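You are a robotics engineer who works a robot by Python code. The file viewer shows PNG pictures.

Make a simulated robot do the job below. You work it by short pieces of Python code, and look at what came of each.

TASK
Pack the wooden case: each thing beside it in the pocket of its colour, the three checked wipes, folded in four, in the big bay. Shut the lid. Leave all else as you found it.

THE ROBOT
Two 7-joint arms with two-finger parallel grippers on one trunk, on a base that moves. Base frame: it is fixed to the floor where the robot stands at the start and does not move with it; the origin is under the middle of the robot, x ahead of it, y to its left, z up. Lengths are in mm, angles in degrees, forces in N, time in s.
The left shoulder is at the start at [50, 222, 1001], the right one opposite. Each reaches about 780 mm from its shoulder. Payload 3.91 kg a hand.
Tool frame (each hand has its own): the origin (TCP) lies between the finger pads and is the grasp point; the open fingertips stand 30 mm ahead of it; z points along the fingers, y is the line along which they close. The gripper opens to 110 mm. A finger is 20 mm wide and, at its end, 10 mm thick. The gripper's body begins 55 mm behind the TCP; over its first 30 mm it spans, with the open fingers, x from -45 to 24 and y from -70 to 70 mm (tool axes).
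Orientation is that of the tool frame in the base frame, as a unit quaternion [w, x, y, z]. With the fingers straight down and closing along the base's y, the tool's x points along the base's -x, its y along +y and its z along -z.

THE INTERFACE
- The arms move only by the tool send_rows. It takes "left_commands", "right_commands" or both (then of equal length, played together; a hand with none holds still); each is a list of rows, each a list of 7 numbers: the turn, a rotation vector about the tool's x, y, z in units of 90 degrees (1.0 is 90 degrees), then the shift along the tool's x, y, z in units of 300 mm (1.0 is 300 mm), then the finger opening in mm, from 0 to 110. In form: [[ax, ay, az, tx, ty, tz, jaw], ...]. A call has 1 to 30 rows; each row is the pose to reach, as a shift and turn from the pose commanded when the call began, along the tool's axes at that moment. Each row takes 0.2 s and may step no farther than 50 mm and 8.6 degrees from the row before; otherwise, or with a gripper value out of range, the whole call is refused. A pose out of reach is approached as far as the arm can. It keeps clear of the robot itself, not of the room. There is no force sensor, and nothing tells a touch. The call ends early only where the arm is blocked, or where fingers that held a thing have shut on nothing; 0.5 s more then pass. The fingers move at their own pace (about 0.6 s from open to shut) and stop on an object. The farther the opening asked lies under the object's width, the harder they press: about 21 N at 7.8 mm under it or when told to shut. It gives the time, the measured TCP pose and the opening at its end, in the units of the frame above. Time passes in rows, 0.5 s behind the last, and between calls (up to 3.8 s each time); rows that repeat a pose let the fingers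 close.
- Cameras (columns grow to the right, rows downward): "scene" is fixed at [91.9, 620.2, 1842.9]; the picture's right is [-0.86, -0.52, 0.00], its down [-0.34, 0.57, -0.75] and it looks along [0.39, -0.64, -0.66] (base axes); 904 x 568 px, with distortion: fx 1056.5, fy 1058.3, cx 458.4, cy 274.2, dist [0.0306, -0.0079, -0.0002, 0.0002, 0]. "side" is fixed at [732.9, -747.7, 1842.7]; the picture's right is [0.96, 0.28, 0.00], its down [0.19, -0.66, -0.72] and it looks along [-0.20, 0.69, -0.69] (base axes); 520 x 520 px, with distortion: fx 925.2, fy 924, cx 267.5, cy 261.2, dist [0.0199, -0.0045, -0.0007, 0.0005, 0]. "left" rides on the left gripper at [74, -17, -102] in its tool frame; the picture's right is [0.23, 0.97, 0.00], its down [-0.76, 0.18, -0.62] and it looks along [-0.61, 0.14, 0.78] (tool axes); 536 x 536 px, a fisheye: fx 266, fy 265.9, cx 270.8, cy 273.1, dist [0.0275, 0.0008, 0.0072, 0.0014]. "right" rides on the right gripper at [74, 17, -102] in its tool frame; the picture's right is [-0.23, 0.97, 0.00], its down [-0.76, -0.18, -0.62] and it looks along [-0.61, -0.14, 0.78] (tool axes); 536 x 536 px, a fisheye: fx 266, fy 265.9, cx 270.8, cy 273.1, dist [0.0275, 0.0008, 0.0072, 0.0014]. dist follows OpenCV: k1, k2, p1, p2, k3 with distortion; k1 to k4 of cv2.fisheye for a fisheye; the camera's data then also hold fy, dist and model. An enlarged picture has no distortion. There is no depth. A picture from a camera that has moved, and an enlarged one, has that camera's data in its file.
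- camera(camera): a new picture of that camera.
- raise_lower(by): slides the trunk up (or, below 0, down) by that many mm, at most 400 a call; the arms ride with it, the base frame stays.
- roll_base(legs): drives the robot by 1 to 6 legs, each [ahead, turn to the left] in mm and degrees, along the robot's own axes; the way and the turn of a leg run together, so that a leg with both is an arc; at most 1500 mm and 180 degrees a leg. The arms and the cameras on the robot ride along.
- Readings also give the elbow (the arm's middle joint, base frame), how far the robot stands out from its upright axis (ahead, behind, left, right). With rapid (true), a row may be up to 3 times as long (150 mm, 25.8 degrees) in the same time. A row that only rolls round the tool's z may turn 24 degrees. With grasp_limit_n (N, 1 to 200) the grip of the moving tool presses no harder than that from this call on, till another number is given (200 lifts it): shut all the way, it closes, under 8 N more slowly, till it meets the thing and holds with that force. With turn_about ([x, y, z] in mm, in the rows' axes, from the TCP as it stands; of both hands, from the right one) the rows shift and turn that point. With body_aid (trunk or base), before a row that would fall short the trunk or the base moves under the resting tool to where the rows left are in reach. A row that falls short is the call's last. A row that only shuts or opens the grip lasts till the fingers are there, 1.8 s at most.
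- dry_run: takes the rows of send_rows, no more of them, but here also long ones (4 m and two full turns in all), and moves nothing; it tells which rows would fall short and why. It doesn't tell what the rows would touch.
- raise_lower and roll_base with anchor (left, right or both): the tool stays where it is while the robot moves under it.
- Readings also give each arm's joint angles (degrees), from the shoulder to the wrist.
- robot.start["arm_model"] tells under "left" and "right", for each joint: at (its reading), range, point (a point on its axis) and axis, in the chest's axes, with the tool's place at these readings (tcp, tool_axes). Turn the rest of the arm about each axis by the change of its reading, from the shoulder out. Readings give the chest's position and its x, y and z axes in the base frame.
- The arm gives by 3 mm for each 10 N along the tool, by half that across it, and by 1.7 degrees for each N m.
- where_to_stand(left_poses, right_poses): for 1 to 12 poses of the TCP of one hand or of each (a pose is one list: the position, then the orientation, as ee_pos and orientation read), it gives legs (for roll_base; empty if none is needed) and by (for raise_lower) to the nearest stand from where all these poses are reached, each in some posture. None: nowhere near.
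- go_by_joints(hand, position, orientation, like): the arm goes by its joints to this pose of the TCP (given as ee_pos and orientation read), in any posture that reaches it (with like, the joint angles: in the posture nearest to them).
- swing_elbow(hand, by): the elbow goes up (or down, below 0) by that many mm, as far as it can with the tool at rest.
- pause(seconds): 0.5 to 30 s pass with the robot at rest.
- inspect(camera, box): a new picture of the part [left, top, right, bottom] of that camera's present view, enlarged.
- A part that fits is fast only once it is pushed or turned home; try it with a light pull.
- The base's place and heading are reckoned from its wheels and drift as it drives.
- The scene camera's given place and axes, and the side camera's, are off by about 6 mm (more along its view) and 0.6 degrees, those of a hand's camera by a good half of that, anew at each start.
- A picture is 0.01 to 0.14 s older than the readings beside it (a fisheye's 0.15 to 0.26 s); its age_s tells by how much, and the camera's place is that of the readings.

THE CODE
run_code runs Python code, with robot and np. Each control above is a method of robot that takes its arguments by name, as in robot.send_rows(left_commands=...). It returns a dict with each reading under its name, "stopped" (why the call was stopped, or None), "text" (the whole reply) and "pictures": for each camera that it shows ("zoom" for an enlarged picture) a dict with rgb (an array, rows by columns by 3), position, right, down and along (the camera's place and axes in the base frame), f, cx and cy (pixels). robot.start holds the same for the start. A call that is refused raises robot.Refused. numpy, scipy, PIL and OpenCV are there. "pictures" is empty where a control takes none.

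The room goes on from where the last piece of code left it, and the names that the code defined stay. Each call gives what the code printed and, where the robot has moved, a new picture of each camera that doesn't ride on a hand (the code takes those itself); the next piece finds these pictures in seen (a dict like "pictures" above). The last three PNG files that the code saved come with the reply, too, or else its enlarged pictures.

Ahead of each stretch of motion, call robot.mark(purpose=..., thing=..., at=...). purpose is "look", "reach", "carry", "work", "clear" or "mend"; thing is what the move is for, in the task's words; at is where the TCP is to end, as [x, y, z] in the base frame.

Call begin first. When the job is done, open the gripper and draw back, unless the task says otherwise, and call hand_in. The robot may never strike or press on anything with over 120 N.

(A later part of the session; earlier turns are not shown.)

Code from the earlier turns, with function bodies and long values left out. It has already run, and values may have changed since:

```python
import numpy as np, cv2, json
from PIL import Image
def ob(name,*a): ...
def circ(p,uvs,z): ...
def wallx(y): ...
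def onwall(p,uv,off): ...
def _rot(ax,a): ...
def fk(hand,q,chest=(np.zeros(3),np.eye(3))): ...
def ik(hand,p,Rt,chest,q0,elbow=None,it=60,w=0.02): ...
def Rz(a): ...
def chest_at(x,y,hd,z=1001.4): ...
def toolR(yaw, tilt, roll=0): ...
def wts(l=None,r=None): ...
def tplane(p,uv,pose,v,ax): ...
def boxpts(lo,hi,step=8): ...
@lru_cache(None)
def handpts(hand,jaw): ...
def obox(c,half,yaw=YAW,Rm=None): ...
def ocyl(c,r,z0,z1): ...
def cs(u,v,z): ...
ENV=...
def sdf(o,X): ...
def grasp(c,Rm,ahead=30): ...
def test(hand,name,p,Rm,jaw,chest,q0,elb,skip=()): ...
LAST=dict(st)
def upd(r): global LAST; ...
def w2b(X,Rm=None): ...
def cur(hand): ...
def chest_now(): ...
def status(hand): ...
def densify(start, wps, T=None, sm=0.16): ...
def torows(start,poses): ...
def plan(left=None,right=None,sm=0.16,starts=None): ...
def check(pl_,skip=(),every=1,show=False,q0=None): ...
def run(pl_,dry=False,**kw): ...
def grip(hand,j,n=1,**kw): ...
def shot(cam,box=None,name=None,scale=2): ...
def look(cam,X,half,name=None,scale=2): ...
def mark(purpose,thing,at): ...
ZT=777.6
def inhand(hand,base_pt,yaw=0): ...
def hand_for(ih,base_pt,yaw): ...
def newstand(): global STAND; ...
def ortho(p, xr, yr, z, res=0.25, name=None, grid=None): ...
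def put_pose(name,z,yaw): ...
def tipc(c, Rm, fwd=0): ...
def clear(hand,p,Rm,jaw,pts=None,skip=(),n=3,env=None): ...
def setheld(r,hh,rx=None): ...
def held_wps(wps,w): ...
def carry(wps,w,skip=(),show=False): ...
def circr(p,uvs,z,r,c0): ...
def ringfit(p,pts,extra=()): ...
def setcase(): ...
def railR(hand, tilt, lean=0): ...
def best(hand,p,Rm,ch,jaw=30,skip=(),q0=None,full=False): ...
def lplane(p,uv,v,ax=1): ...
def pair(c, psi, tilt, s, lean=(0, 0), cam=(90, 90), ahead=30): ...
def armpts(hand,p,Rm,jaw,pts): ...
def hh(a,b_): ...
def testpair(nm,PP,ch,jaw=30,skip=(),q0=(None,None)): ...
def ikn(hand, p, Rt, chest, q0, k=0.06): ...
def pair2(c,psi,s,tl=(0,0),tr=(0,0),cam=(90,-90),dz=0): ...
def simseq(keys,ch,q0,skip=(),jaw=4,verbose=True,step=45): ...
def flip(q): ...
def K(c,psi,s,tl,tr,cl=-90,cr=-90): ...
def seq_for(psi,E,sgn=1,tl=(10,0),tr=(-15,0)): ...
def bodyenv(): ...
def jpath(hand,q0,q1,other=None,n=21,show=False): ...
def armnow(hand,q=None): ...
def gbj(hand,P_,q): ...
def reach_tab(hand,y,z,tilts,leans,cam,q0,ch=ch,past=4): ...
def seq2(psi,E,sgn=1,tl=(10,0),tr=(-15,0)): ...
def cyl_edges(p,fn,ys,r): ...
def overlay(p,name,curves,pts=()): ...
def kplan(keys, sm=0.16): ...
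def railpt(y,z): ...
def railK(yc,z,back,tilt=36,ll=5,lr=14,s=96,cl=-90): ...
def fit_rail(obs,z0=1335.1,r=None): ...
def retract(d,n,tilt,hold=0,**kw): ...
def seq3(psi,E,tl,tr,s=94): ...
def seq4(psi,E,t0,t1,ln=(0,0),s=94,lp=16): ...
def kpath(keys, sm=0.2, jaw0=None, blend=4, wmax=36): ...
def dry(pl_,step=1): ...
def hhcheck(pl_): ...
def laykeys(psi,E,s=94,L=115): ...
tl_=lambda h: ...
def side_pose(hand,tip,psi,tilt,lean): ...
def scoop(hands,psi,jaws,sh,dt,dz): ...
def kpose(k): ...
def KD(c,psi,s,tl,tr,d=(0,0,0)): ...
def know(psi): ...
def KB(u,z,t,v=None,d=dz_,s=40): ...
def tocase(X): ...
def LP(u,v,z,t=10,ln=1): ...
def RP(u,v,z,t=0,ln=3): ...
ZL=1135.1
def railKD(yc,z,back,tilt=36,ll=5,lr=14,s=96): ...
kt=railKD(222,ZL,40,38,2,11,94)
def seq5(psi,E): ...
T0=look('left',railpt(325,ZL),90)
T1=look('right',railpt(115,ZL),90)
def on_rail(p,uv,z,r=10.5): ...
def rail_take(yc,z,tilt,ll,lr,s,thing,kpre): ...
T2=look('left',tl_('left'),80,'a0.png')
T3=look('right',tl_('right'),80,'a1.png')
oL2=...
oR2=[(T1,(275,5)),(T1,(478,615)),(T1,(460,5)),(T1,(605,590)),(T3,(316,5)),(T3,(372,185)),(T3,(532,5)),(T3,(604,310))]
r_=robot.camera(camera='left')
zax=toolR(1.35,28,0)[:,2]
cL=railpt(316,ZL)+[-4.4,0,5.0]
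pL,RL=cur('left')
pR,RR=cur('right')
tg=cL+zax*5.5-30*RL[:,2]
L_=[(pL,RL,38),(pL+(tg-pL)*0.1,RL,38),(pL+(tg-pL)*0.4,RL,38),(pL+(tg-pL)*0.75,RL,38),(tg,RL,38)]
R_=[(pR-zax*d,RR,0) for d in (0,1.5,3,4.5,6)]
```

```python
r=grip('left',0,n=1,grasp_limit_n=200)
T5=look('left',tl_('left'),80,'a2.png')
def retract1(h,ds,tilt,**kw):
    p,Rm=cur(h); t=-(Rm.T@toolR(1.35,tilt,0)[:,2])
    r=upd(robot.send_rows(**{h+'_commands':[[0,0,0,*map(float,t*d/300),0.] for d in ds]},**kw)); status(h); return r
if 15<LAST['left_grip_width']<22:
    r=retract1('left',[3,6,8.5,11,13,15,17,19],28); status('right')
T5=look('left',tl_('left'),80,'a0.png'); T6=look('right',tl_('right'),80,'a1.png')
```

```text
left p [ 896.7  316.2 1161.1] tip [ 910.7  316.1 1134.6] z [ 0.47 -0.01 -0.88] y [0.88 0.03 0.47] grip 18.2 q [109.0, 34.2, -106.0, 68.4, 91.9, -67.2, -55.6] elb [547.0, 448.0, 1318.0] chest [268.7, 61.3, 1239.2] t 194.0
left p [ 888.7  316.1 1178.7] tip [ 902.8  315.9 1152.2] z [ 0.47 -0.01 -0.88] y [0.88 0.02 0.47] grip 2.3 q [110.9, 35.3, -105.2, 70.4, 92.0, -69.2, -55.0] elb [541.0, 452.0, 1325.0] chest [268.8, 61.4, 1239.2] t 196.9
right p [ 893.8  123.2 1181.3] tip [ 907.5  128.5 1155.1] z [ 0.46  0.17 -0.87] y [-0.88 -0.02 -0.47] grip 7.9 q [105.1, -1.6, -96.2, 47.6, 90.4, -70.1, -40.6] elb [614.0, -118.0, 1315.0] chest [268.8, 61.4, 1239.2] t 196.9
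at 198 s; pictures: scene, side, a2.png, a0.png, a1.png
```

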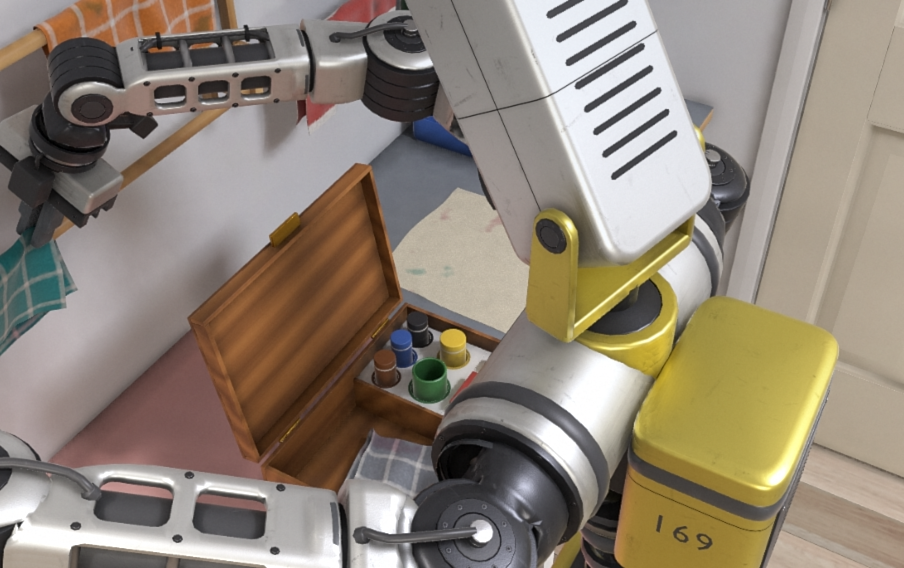

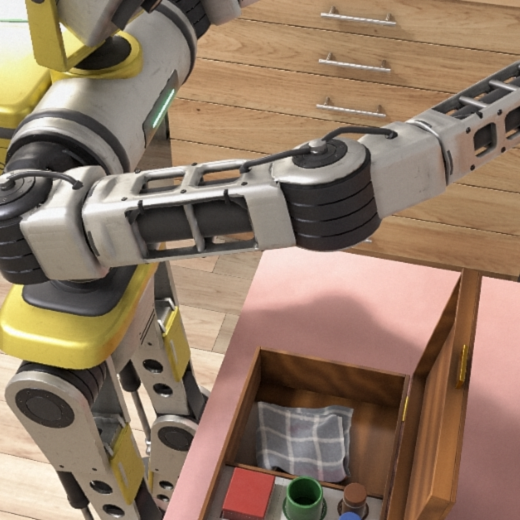

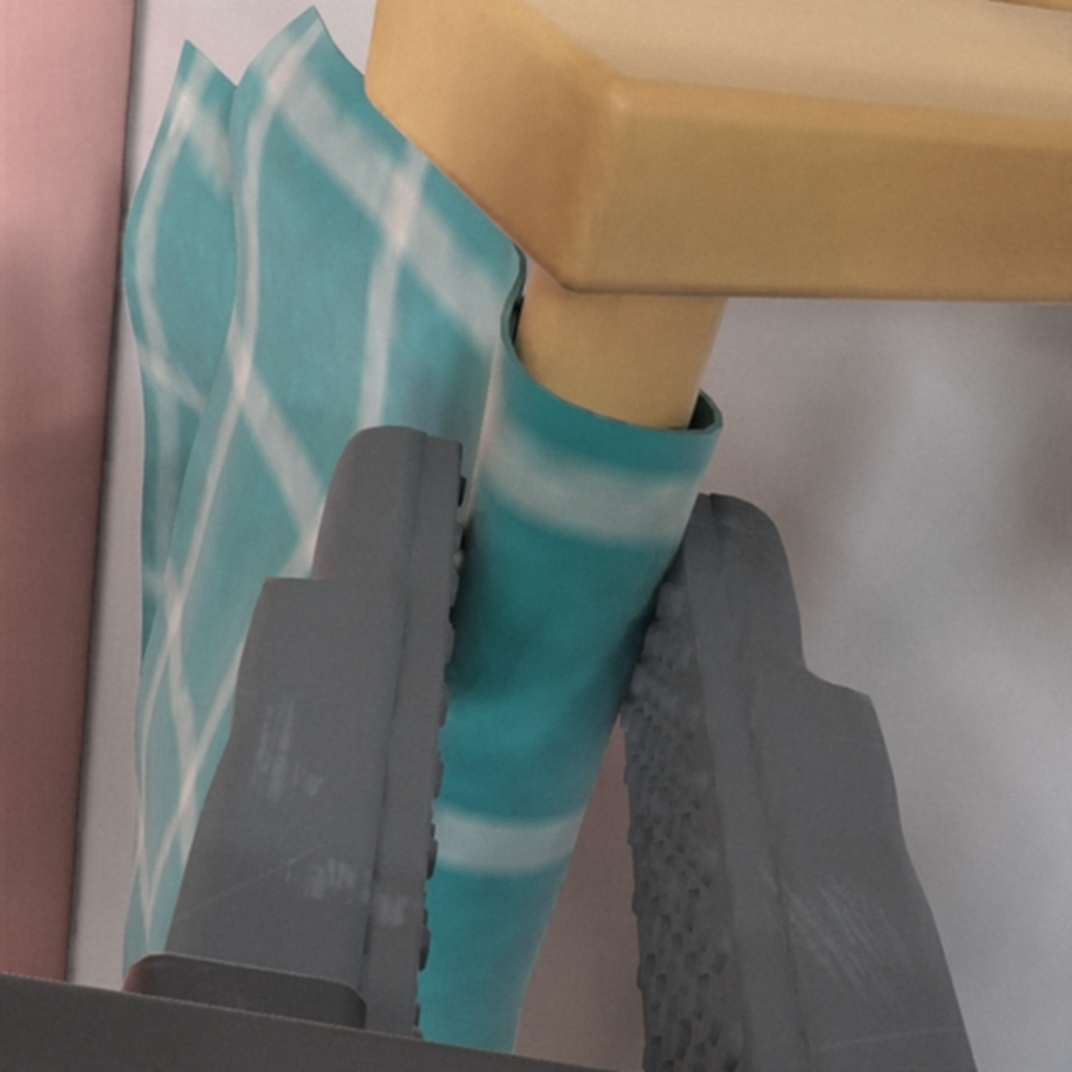

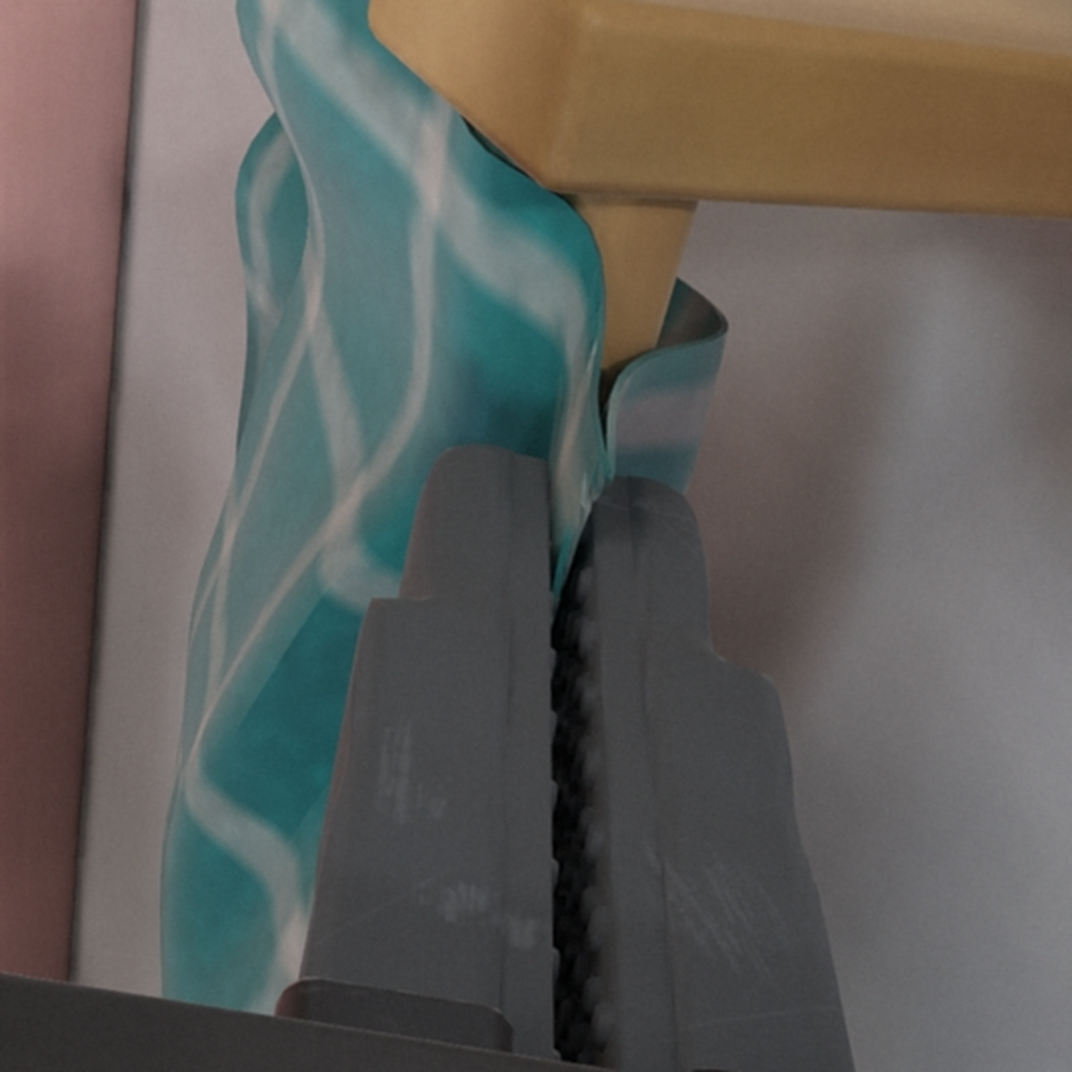

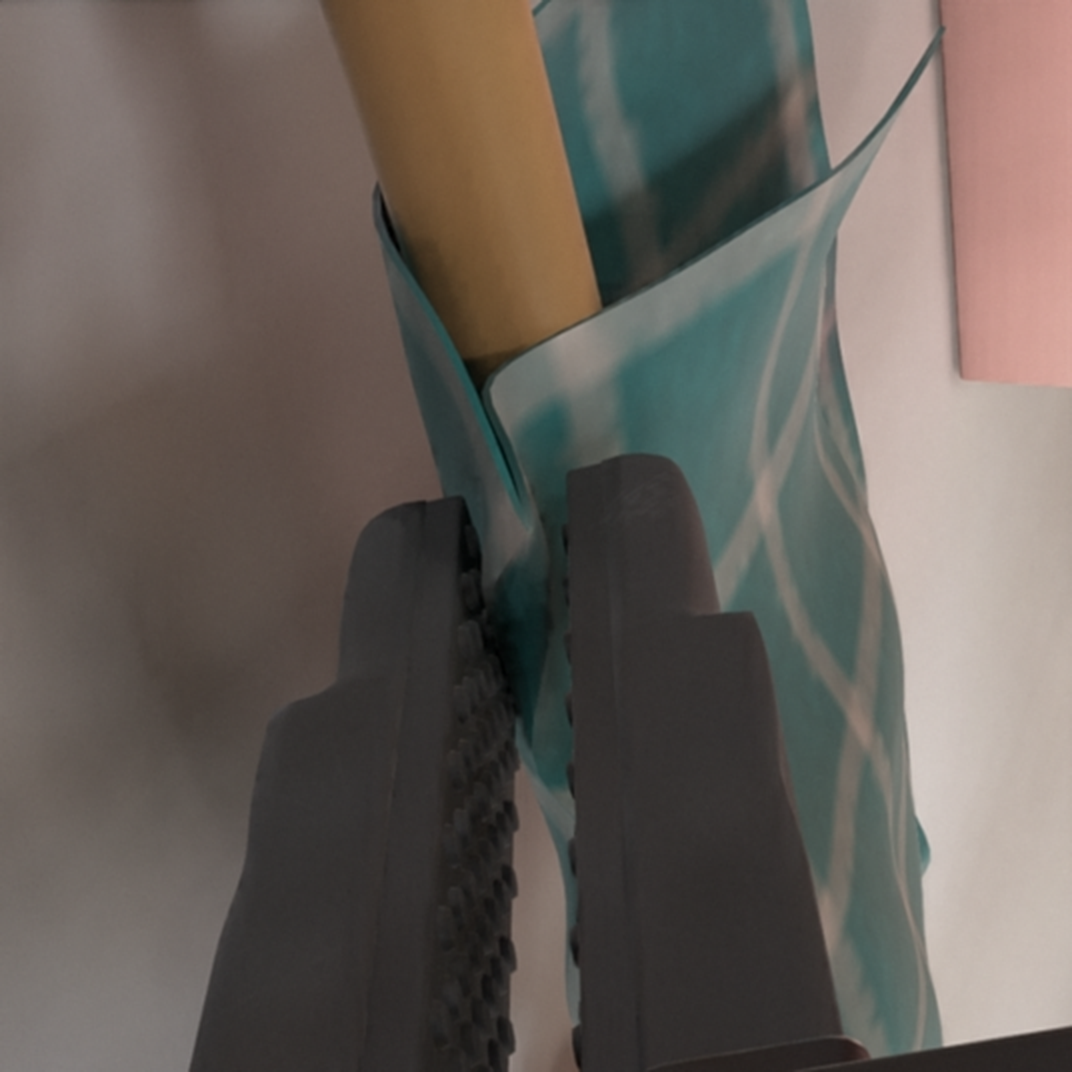

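```python
cL=railpt(316,ZL)+[-5.2,0,4.8]; pL,RL=cur('left'); print(tl_('left')-cL)
def Lt(dx,dz): return cL+[dx,0,dz]-30*RL[:,2]
rows=[(Lt(-12,13),RL,0),(Lt(-18,11),RL,0),(Lt(-22,8),RL,0),(Lt(-22.5,8),RL,0),(Lt(-23,8),RL,38),(Lt(-21,11),RL,38),(Lt(-15,16),RL,38),(Lt(-10,18),RL,38)]
mark('mend','teal checked wipe',Lt(-22,8))
r=run(({'left':(pL,RL,0)},{'left':rows}))
T5=look('left',tl_('left')-[0,0,15],80,'a0.png'); T6=look('right',tl_('right'),80,'a1.png')
```

```text
[-5.25 -0.08 12.31]
left err [ 0.1  0.2 -0.3] deg [0.1 0.1 0.1]
left p [ 884.1  316.3 1184.1] tip [ 898.2  316.2 1157.6] z [ 0.47 -0.   -0.88] y [0.88 0.03 0.47] grip 38.3 q [111.3, 36.0, -104.4, 71.6, 91.6, -70.3, -54.5] elb [539.0, 455.0, 1326.0] chest [268.9, 61.4, 1239.3] t 200.2
at 201 s; pictures: scene, side, a0.png, a1.png
```

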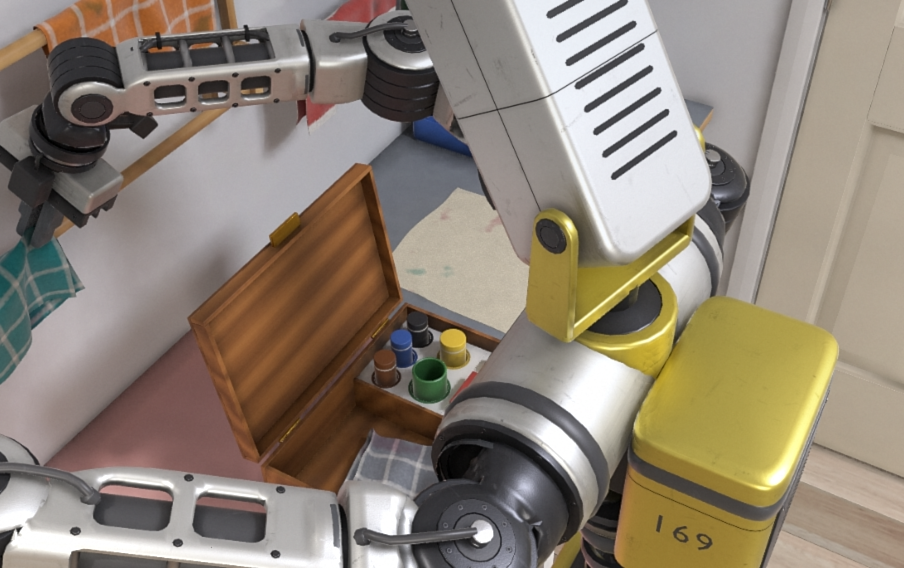

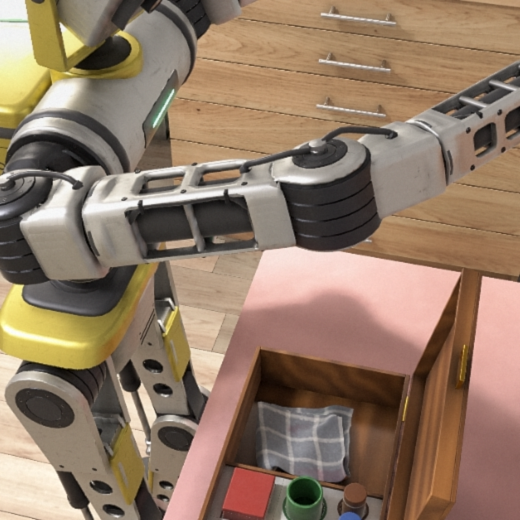

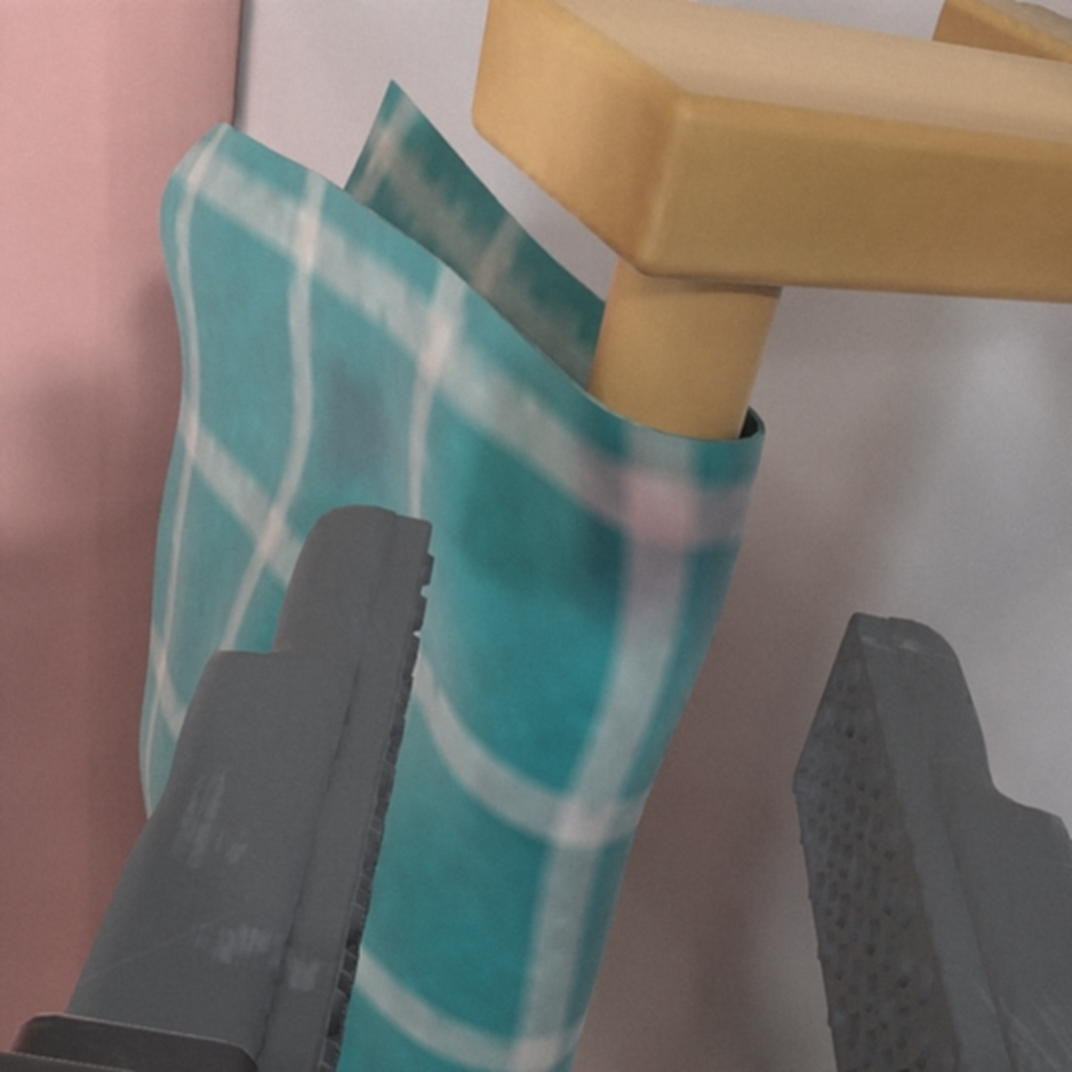

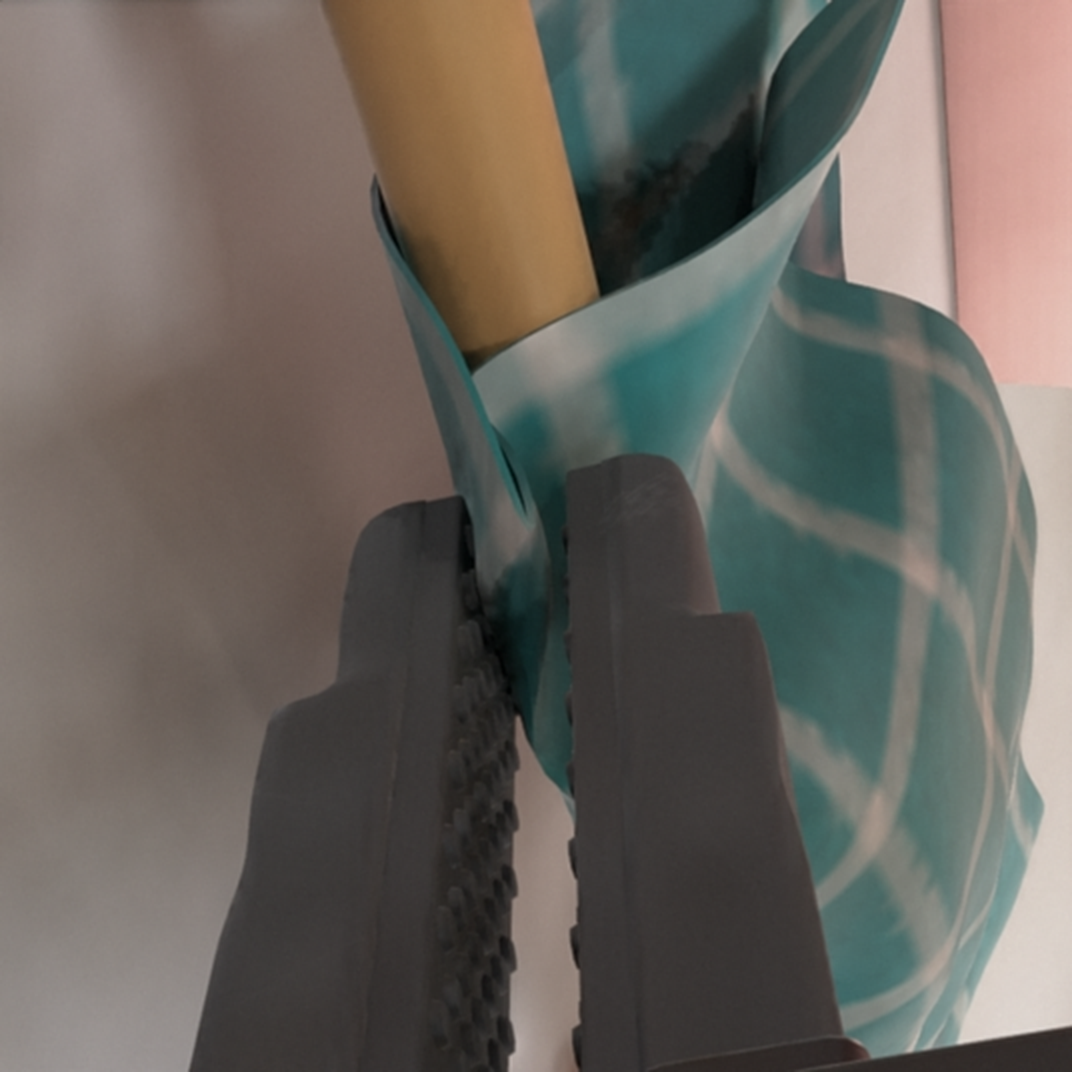

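```python
pL,RL=cur('left'); tg=cL+zax*5-30*RL[:,2]
rows=[(pL+(tg-pL)*s,RL,38) for s in (0.25,0.6,0.88,1.0)]
mark('mend','teal checked wipe',tg)
r=run(({'left':(pL,RL,38)},{'left':rows}))
r=grip('left',0,n=1,grasp_limit_n=200)
if 15<LAST['left_grip_width']<22:
    r=retract1('left',[3,6,8.5,11,13,15,17,19],28); status('right')
T5=look('left',tl_('left'),80,'a0.png')
```

```text
left err [ 0.4 -0.3 -0.1] deg [0. 0. 0.]
left p [ 896.7  315.9 1161.9] tip [ 910.8  315.8 1135.4] z [ 0.47 -0.   -0.88] y [0.88 0.03 0.47] grip 38.3 q [109.3, 34.2, -106.4, 68.7, 92.0, -67.0, -55.4] elb [546.0, 448.0, 1319.0] chest [268.9, 61.4, 1239.1] t 202.3
left p [ 896.3  315.8 1161.7] tip [ 910.4  315.7 1135.2] z [ 0.47 -0.   -0.88] y [0.88 0.03 0.47] grip 17.8 q [109.3, 34.2, -106.4, 68.7, 92.0, -67.1, -55.4] elb [546.0, 448.0, 1319.0] chest [268.8, 61.4, 1239.1] t 202.9
left p [ 887.9  315.8 1178.6] tip [ 902.   315.6 1152.1] z [ 0.47 -0.   -0.88] y [0.88 0.03 0.47] grip 2.2 q [111.2, 35.4, -105.6, 70.7, 92.1, -69.1, -54.7] elb [541.0, 453.0, 1326.0] chest [268.9, 61.4, 1239.1] t 205.1
right p [ 893.7  122.8 1181.1] tip [ 907.4  128.1 1154.9] z [ 0.46  0.17 -0.87] y [-0.88 -0.02 -0.47] grip 7.9 q [105.1, -1.5, -96.2, 47.8, 90.4, -70.1, -40.6] elb [614.0, -118.0, 1314.0] chest [268.9, 61.4, 1239.1] t 205.1
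at 205 s; pictures: scene, side, a0.png
```

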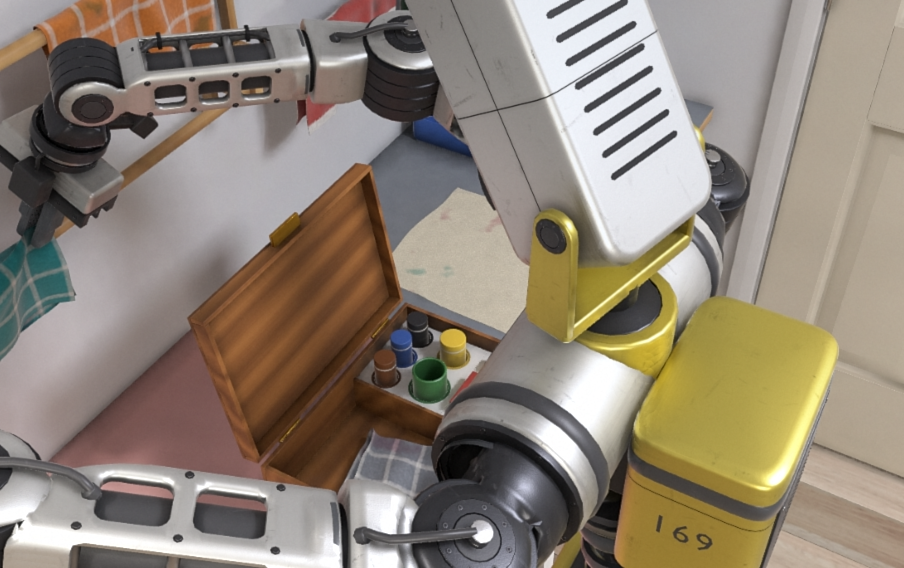

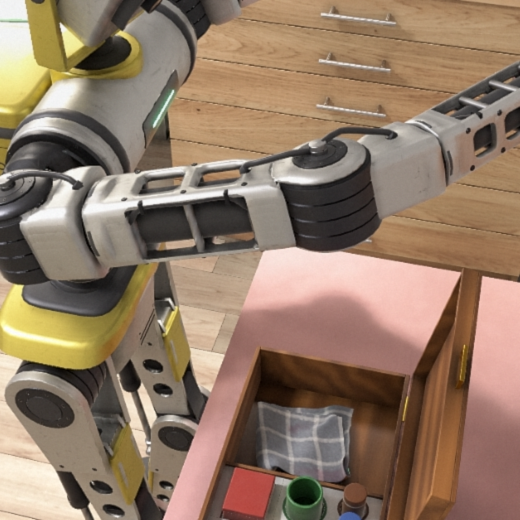

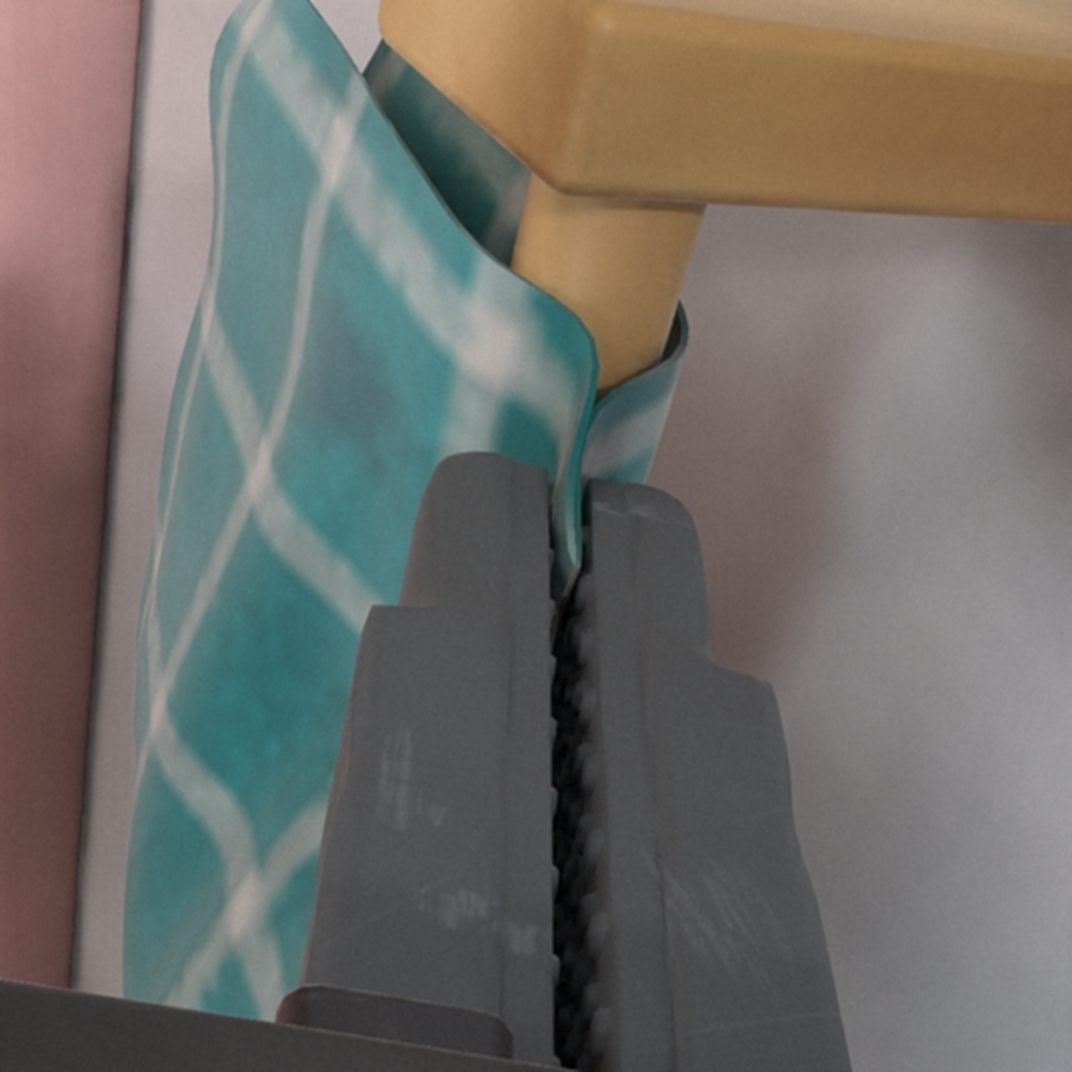

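```python
ENV.pop('teal',None)
ENV['railL']=('b',np.array([914.5,65.8,ZL+4.7]),np.array([8.,300,8]),Rz(1.35))
def layKD(psi,E,s=95.5):
    out=[]
    for k,j,v in laykeys(psi,E,s):
        k=np.r_[k,0,0,0]; k[9]=90; k[2]+=1.5 if k[2]<790 else 0; out.append((k,j,v))
    return out
k0=know(1.35); print(k0.round(1))
lk=layKD(-76,(566,218))
keys=[(k0,0,0),(KD((885,223,1177),1.35,94,(29,1),(29,9)),0,50),(KD((795,236,1208),0,94,(28,2),(28,9)),0,140),(KD((730,246,1195),-12,94,(22,2),(18,7)),0,190),(KD((690,262,1115),-44,94.5,(8,2),(-4,4)),0,210),lk[0]]
pl=kpath(keys); SK=('table','railL'); hhcheck(pl)
S0,out=pl; dry(pl)
mark('carry','teal checked wipe',kpose(lk[-1][0])[0][0])
r=run(pl)
C0=shot('left',name='a0.png'); C1=shot('right',name='a1.png'); C2=shot('side',[320,130,520,290],'a2.png')
```

```text
[ 904.7  221.9 1153.5    1.4   93.8   28.     0.9   27.8    9.5   90.   -90.    -0.5   -0.    -1.4]
start off by [np.float64(0.0), np.float64(0.0)] rows 22
hand-hand (np.float64(102.0), 20) margins {'left': (np.float64(30.0), 'j6', 14), 'right': (np.float64(10.0), 'j2', 20)} clear {'left': (16.4, 'body', 'brk4', 1), 'right': (20.2, 'body', 'orange', 0)} end q {'left': array([ 101.,   46., -112.,   88.,   95.,  -80., -123.]), 'right': array([  95.,  -13., -104.,   85.,   98.,  -54.,   80.])}
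every row is in reach
left err [-0.3  0.6  0.6] deg [0.1 0.  0. ]
left p [ 749.1  353.  1015.5] tip [748.3 355.5 985.6] z [-0.03  0.09 -1.  ] y [ 0.31 -0.95 -0.09] grip 2.3 q [101.2, 45.7, -113.1, 88.3, 95.6, -79.7, -123.3] elb [518.0, 495.0, 1275.0] chest [269.0, 61.6, 1239.5] t 210.7
right err [-0.5  0.1 -0.2] deg [-0.2  0.1  0.2]
right p [ 568.9  285.  1012.6] tip [566.4 295.8 984.8] z [-0.09  0.36 -0.93] y [-0.29  0.88  0.37] grip 7.4 q [96.1, -13.3, -105.0, 85.2, 99.6, -52.4, 79.9] elb [609.0, -59.0, 1265.0] chest [269.0, 61.6, 1239.5] t 210.7
at 211 s; pictures: scene, side, a0.png, a1.png, a2.png
```

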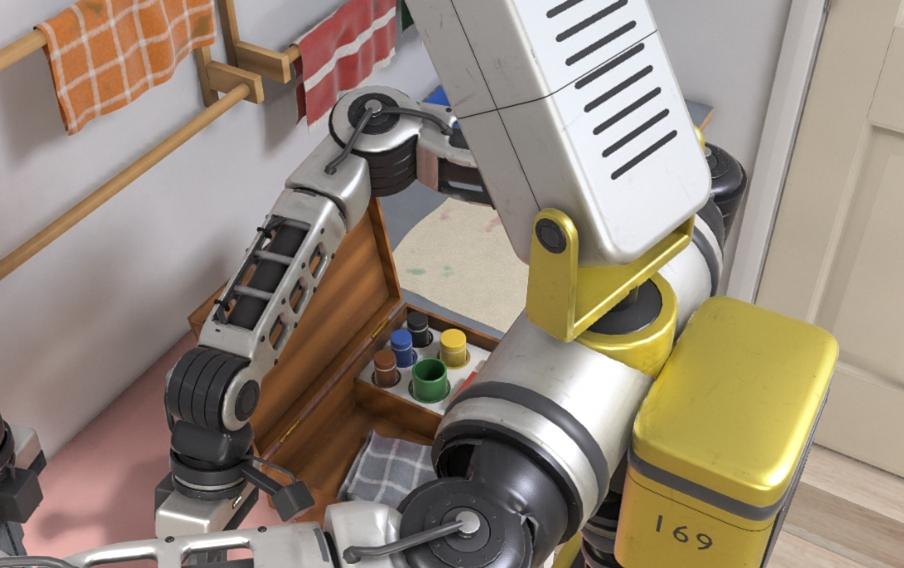

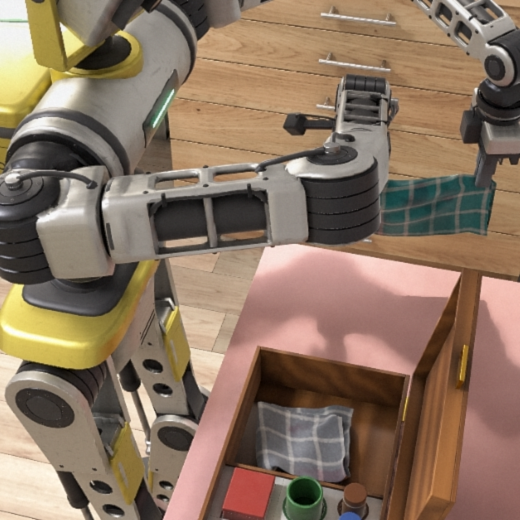

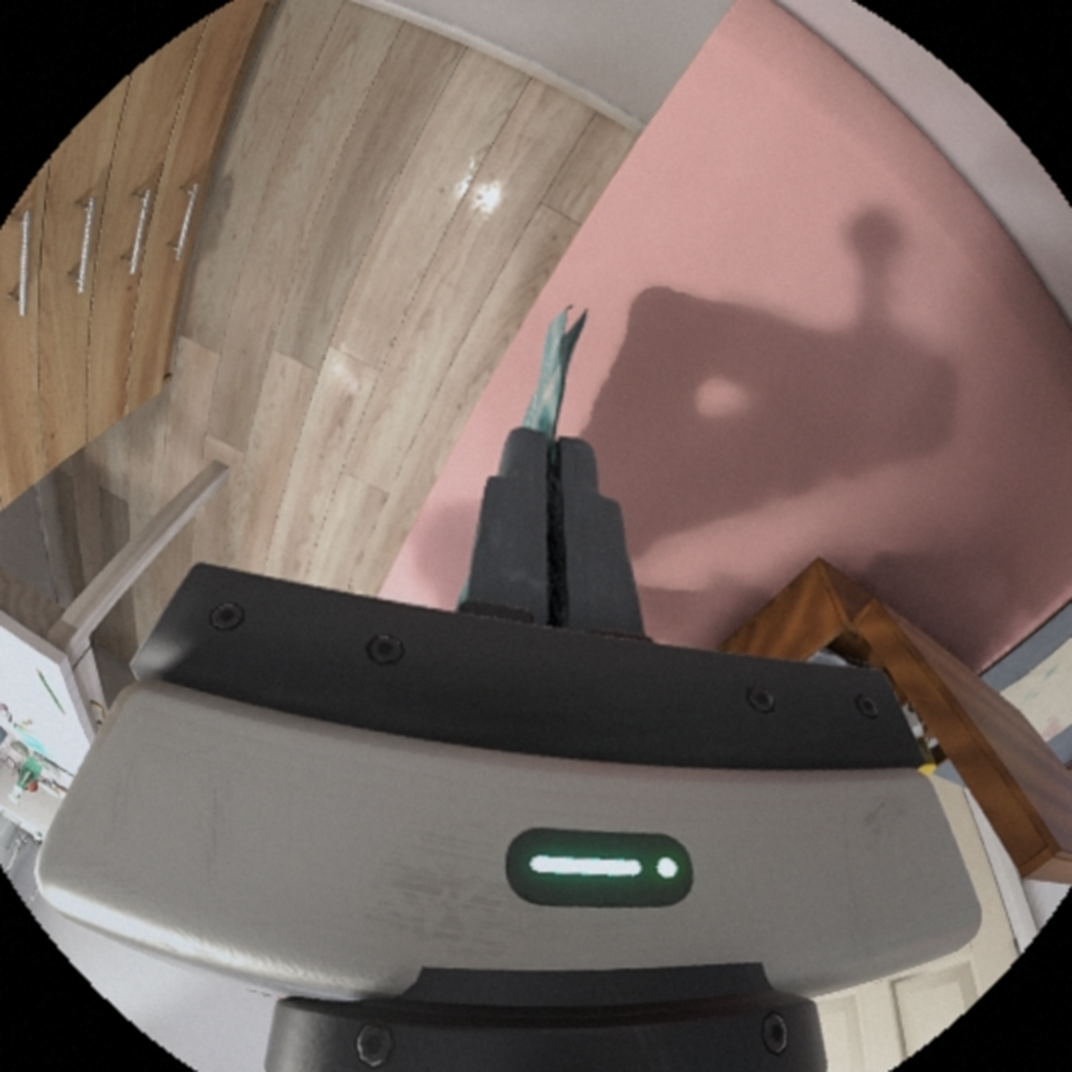

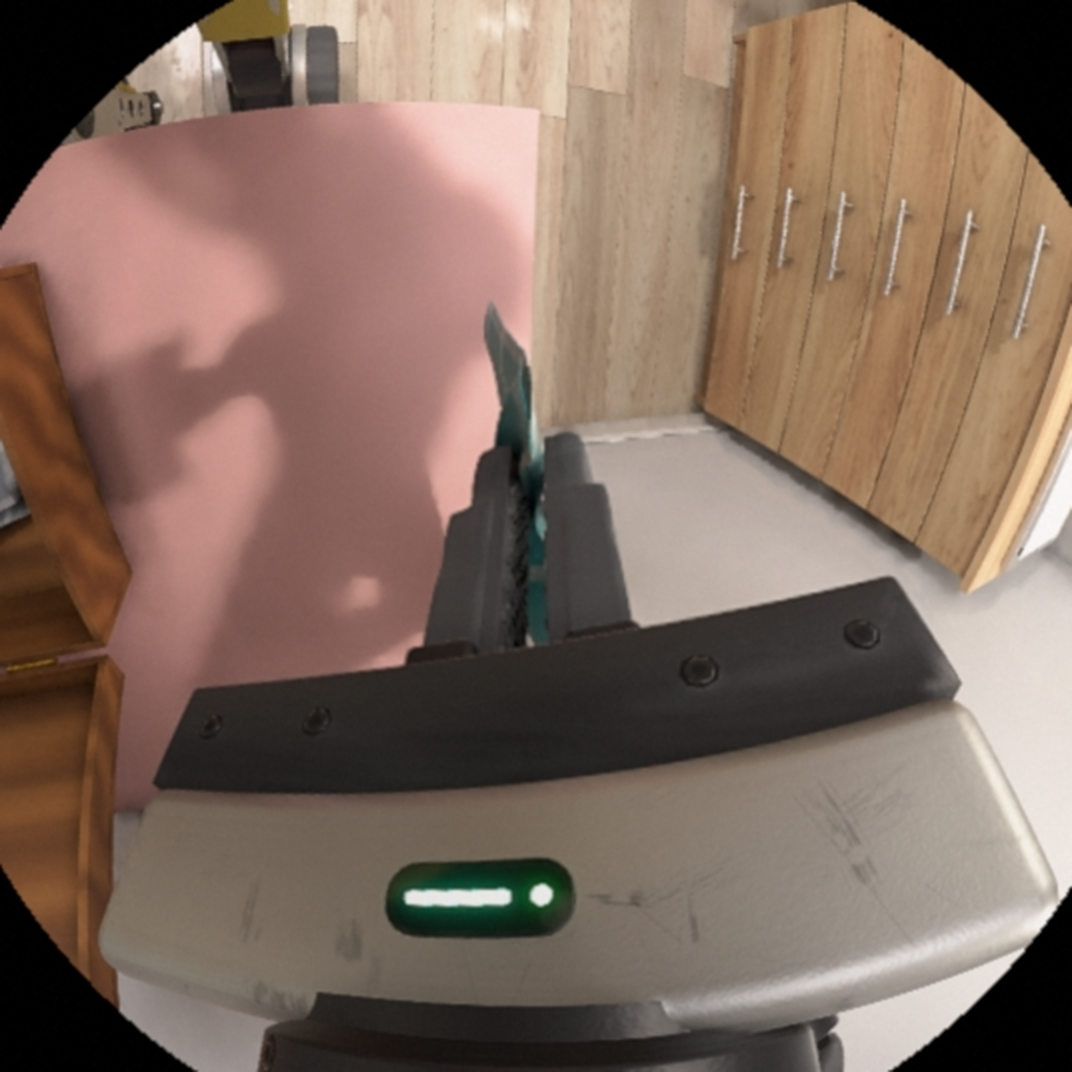

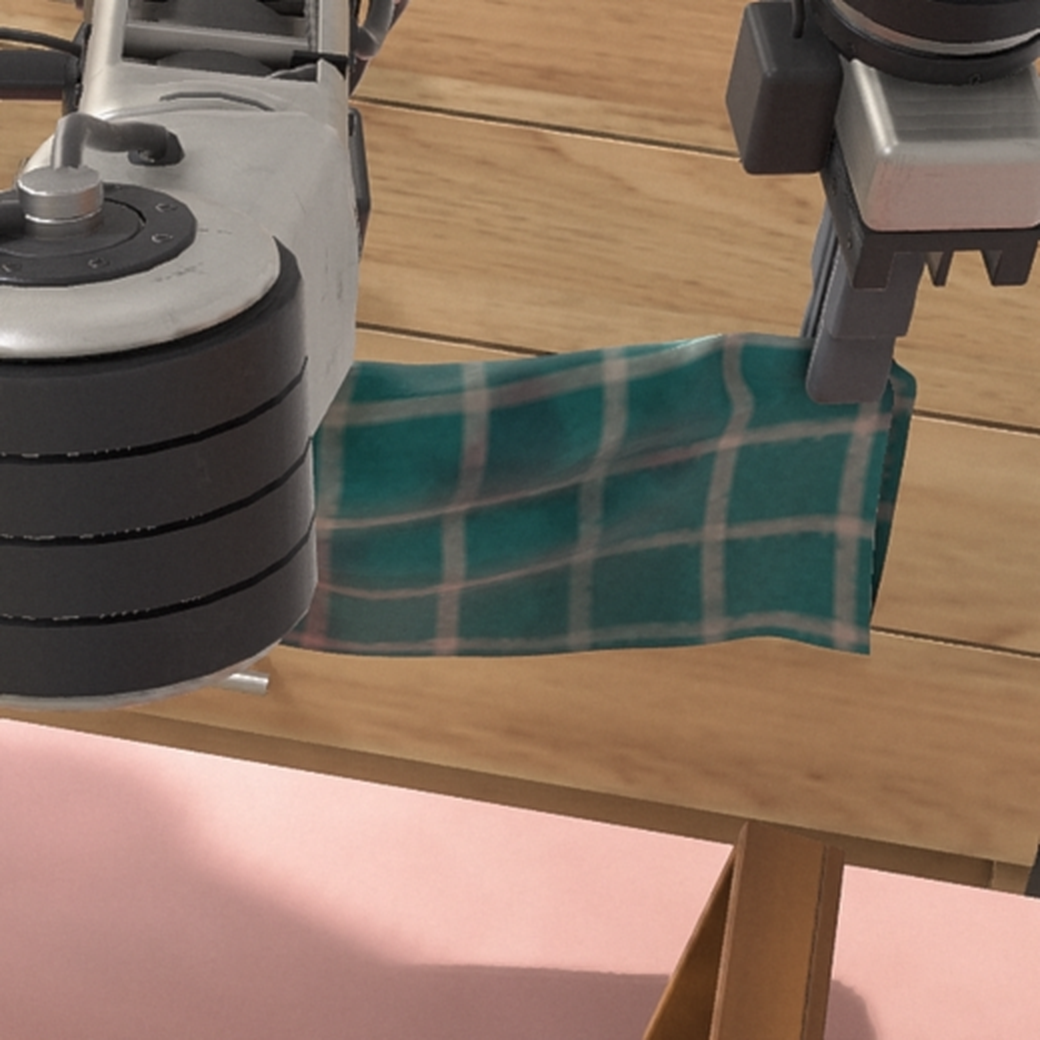

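```python
def lay_and_hover(lk,psi,E,thing):
    k0=lk[0][0].copy(); k0[:3]=(tl_('left')+tl_('right'))/2
    pl=kpath([(k0,0,0)]+lk[1:]); hhcheck(pl); r=run(pl)
    if r['stopped']: return
    global C0,C1
    C0=shot('left'); C1=shot('right')
    E=np.array([*E,0.]); a=Rz(psi)@[0,1,0]; b_=Rz(psi)@[-1,0,0]
    kl=lk[-1][0].copy(); kl[:3]=(tl_('left')+tl_('right'))/2
    k1=kl.copy(); k1[2]+=3; k2=kl.copy(); k2[2]+=30
    kup=KD(E+a*75+b_*5+[0,0,875],psi+42,84,(0,8),(-5,8))
    kpre=KD(E+[-5,-15,838]+a*15,psi+92,48,(2,7),(2,9))
    pl=kpath([(kl,24,0),(k1,36,8),(k2,38,90),(kup,36,200),(kpre,34,170)],sm=0.16); hhcheck(pl)
    mark('reach',thing,kpose(kpre)[0][0]-[0,0,55]); r=run(pl); return kpre
SK=('table',)
kpre=lay_and_hover(lk,-76,(566,218),'teal checked wipe')
D0=look('left',[585,215,780],110); D1=look('right',[590,190,780],110); C2=shot('left',name='a2.png')
Image.fromarray(ortho(D0,(530,650),(120,290),ZT+2,0.2,None,10)).save('a0.png'); Image.fromarray(ortho(D1,(530,650),(120,290),ZT+2,0.2,None,10)).save('a1.png')
```

```text
start off by [np.float64(0.5), np.float64(0.4)] rows 15
hand-hand (np.float64(69.0), 13) margins {'left': (np.float64(30.0), 'j3', 3), 'right': (np.float64(10.0), 'j2', 0)} clear {'left': (27.9, 'cam', 'brk2', 1), 'right': (14.3, 'body', 'cL', 14)} end q {'left': array([  74.,    8., -116.,   49.,   90.,  -68., -122.]), 'right': array([  74.,   -0., -120.,   83.,   79.,  -45.,   78.])}
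left err [-0.8 -0.7  0.3] deg [-0.3 -0.3  0.1]
left p [783.6 211.8 815.1] tip [782.2 217.7 785.7] z [-0.05  0.2  -0.98] y [ 0.24 -0.95 -0.2 ] grip 2.3 q [73.7, 8.6, -114.7, 49.5, 87.7, -68.7, -121.6] elb [590.0, 325.0, 1148.0] chest [268.9, 61.4, 1239.2] t 214.2
right err [ 1.1  0.1 -0.3] deg [ 0.6 -0.1 -0.3]
right p [600.5 164.9 814.2] tip [598.7 172.7 785.3] z [-0.06  0.26 -0.96] y [-0.23  0.94  0.27] grip 7.2 q [79.2, -3.4, -126.9, 83.4, 84.7, -37.9, 79.2] elb [615.0, -112.0, 1172.0] chest [268.9, 61.4, 1239.2] t 214.2
start off by [np.float64(1.2), np.float64(0.9)] rows 20
hand-hand (np.float64(33.0), 18) margins {'left': (np.float64(18.0), 'j4', 17), 'right': (np.float64(20.0), 'j2', 0)} clear {'left': (44.6, 'drum', 'lidL', 1), 'right': (14.0, 'body', 'cL', 0)} end q {'left': array([  74.,   56., -115.,  126.,   55.,  -59.,    5.]), 'right': array([  83.,   -1., -119.,   94.,   79.,  -52.,   -4.])}
left err [0.6 0.4 0.7] deg [ 0.1  0.2 -0.5]
left p [560.9 256.4 868.5] tip [562.7 253.3 838.7] z [ 0.06 -0.11 -0.99] y [0.96 0.27 0.03] grip 33.5 q [75.8, 54.9, -117.1, 125.9, 55.6, -58.5, 4.8] elb [476.0, 526.0, 1188.0] chest [268.9, 61.4, 1242.2] t 218.6
right err [-0.4  0.8  0.3] deg [-0.4  0.1  0. ]
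right p [588.6 156.5 867.9] tip [588.3 161.1 838.3] z [-0.01  0.15 -0.99] y [-0.96 -0.28 -0.03] grip 33.8 q [89.8, -6.0, -127.0, 93.1, 85.8, -44.2, -3.2] elb [621.0, -99.0, 1229.0] chest [268.9, 61.4, 1242.2] t 218.6
at 219 s; pictures: scene, side, a2.png, a0.png, a1.png
```

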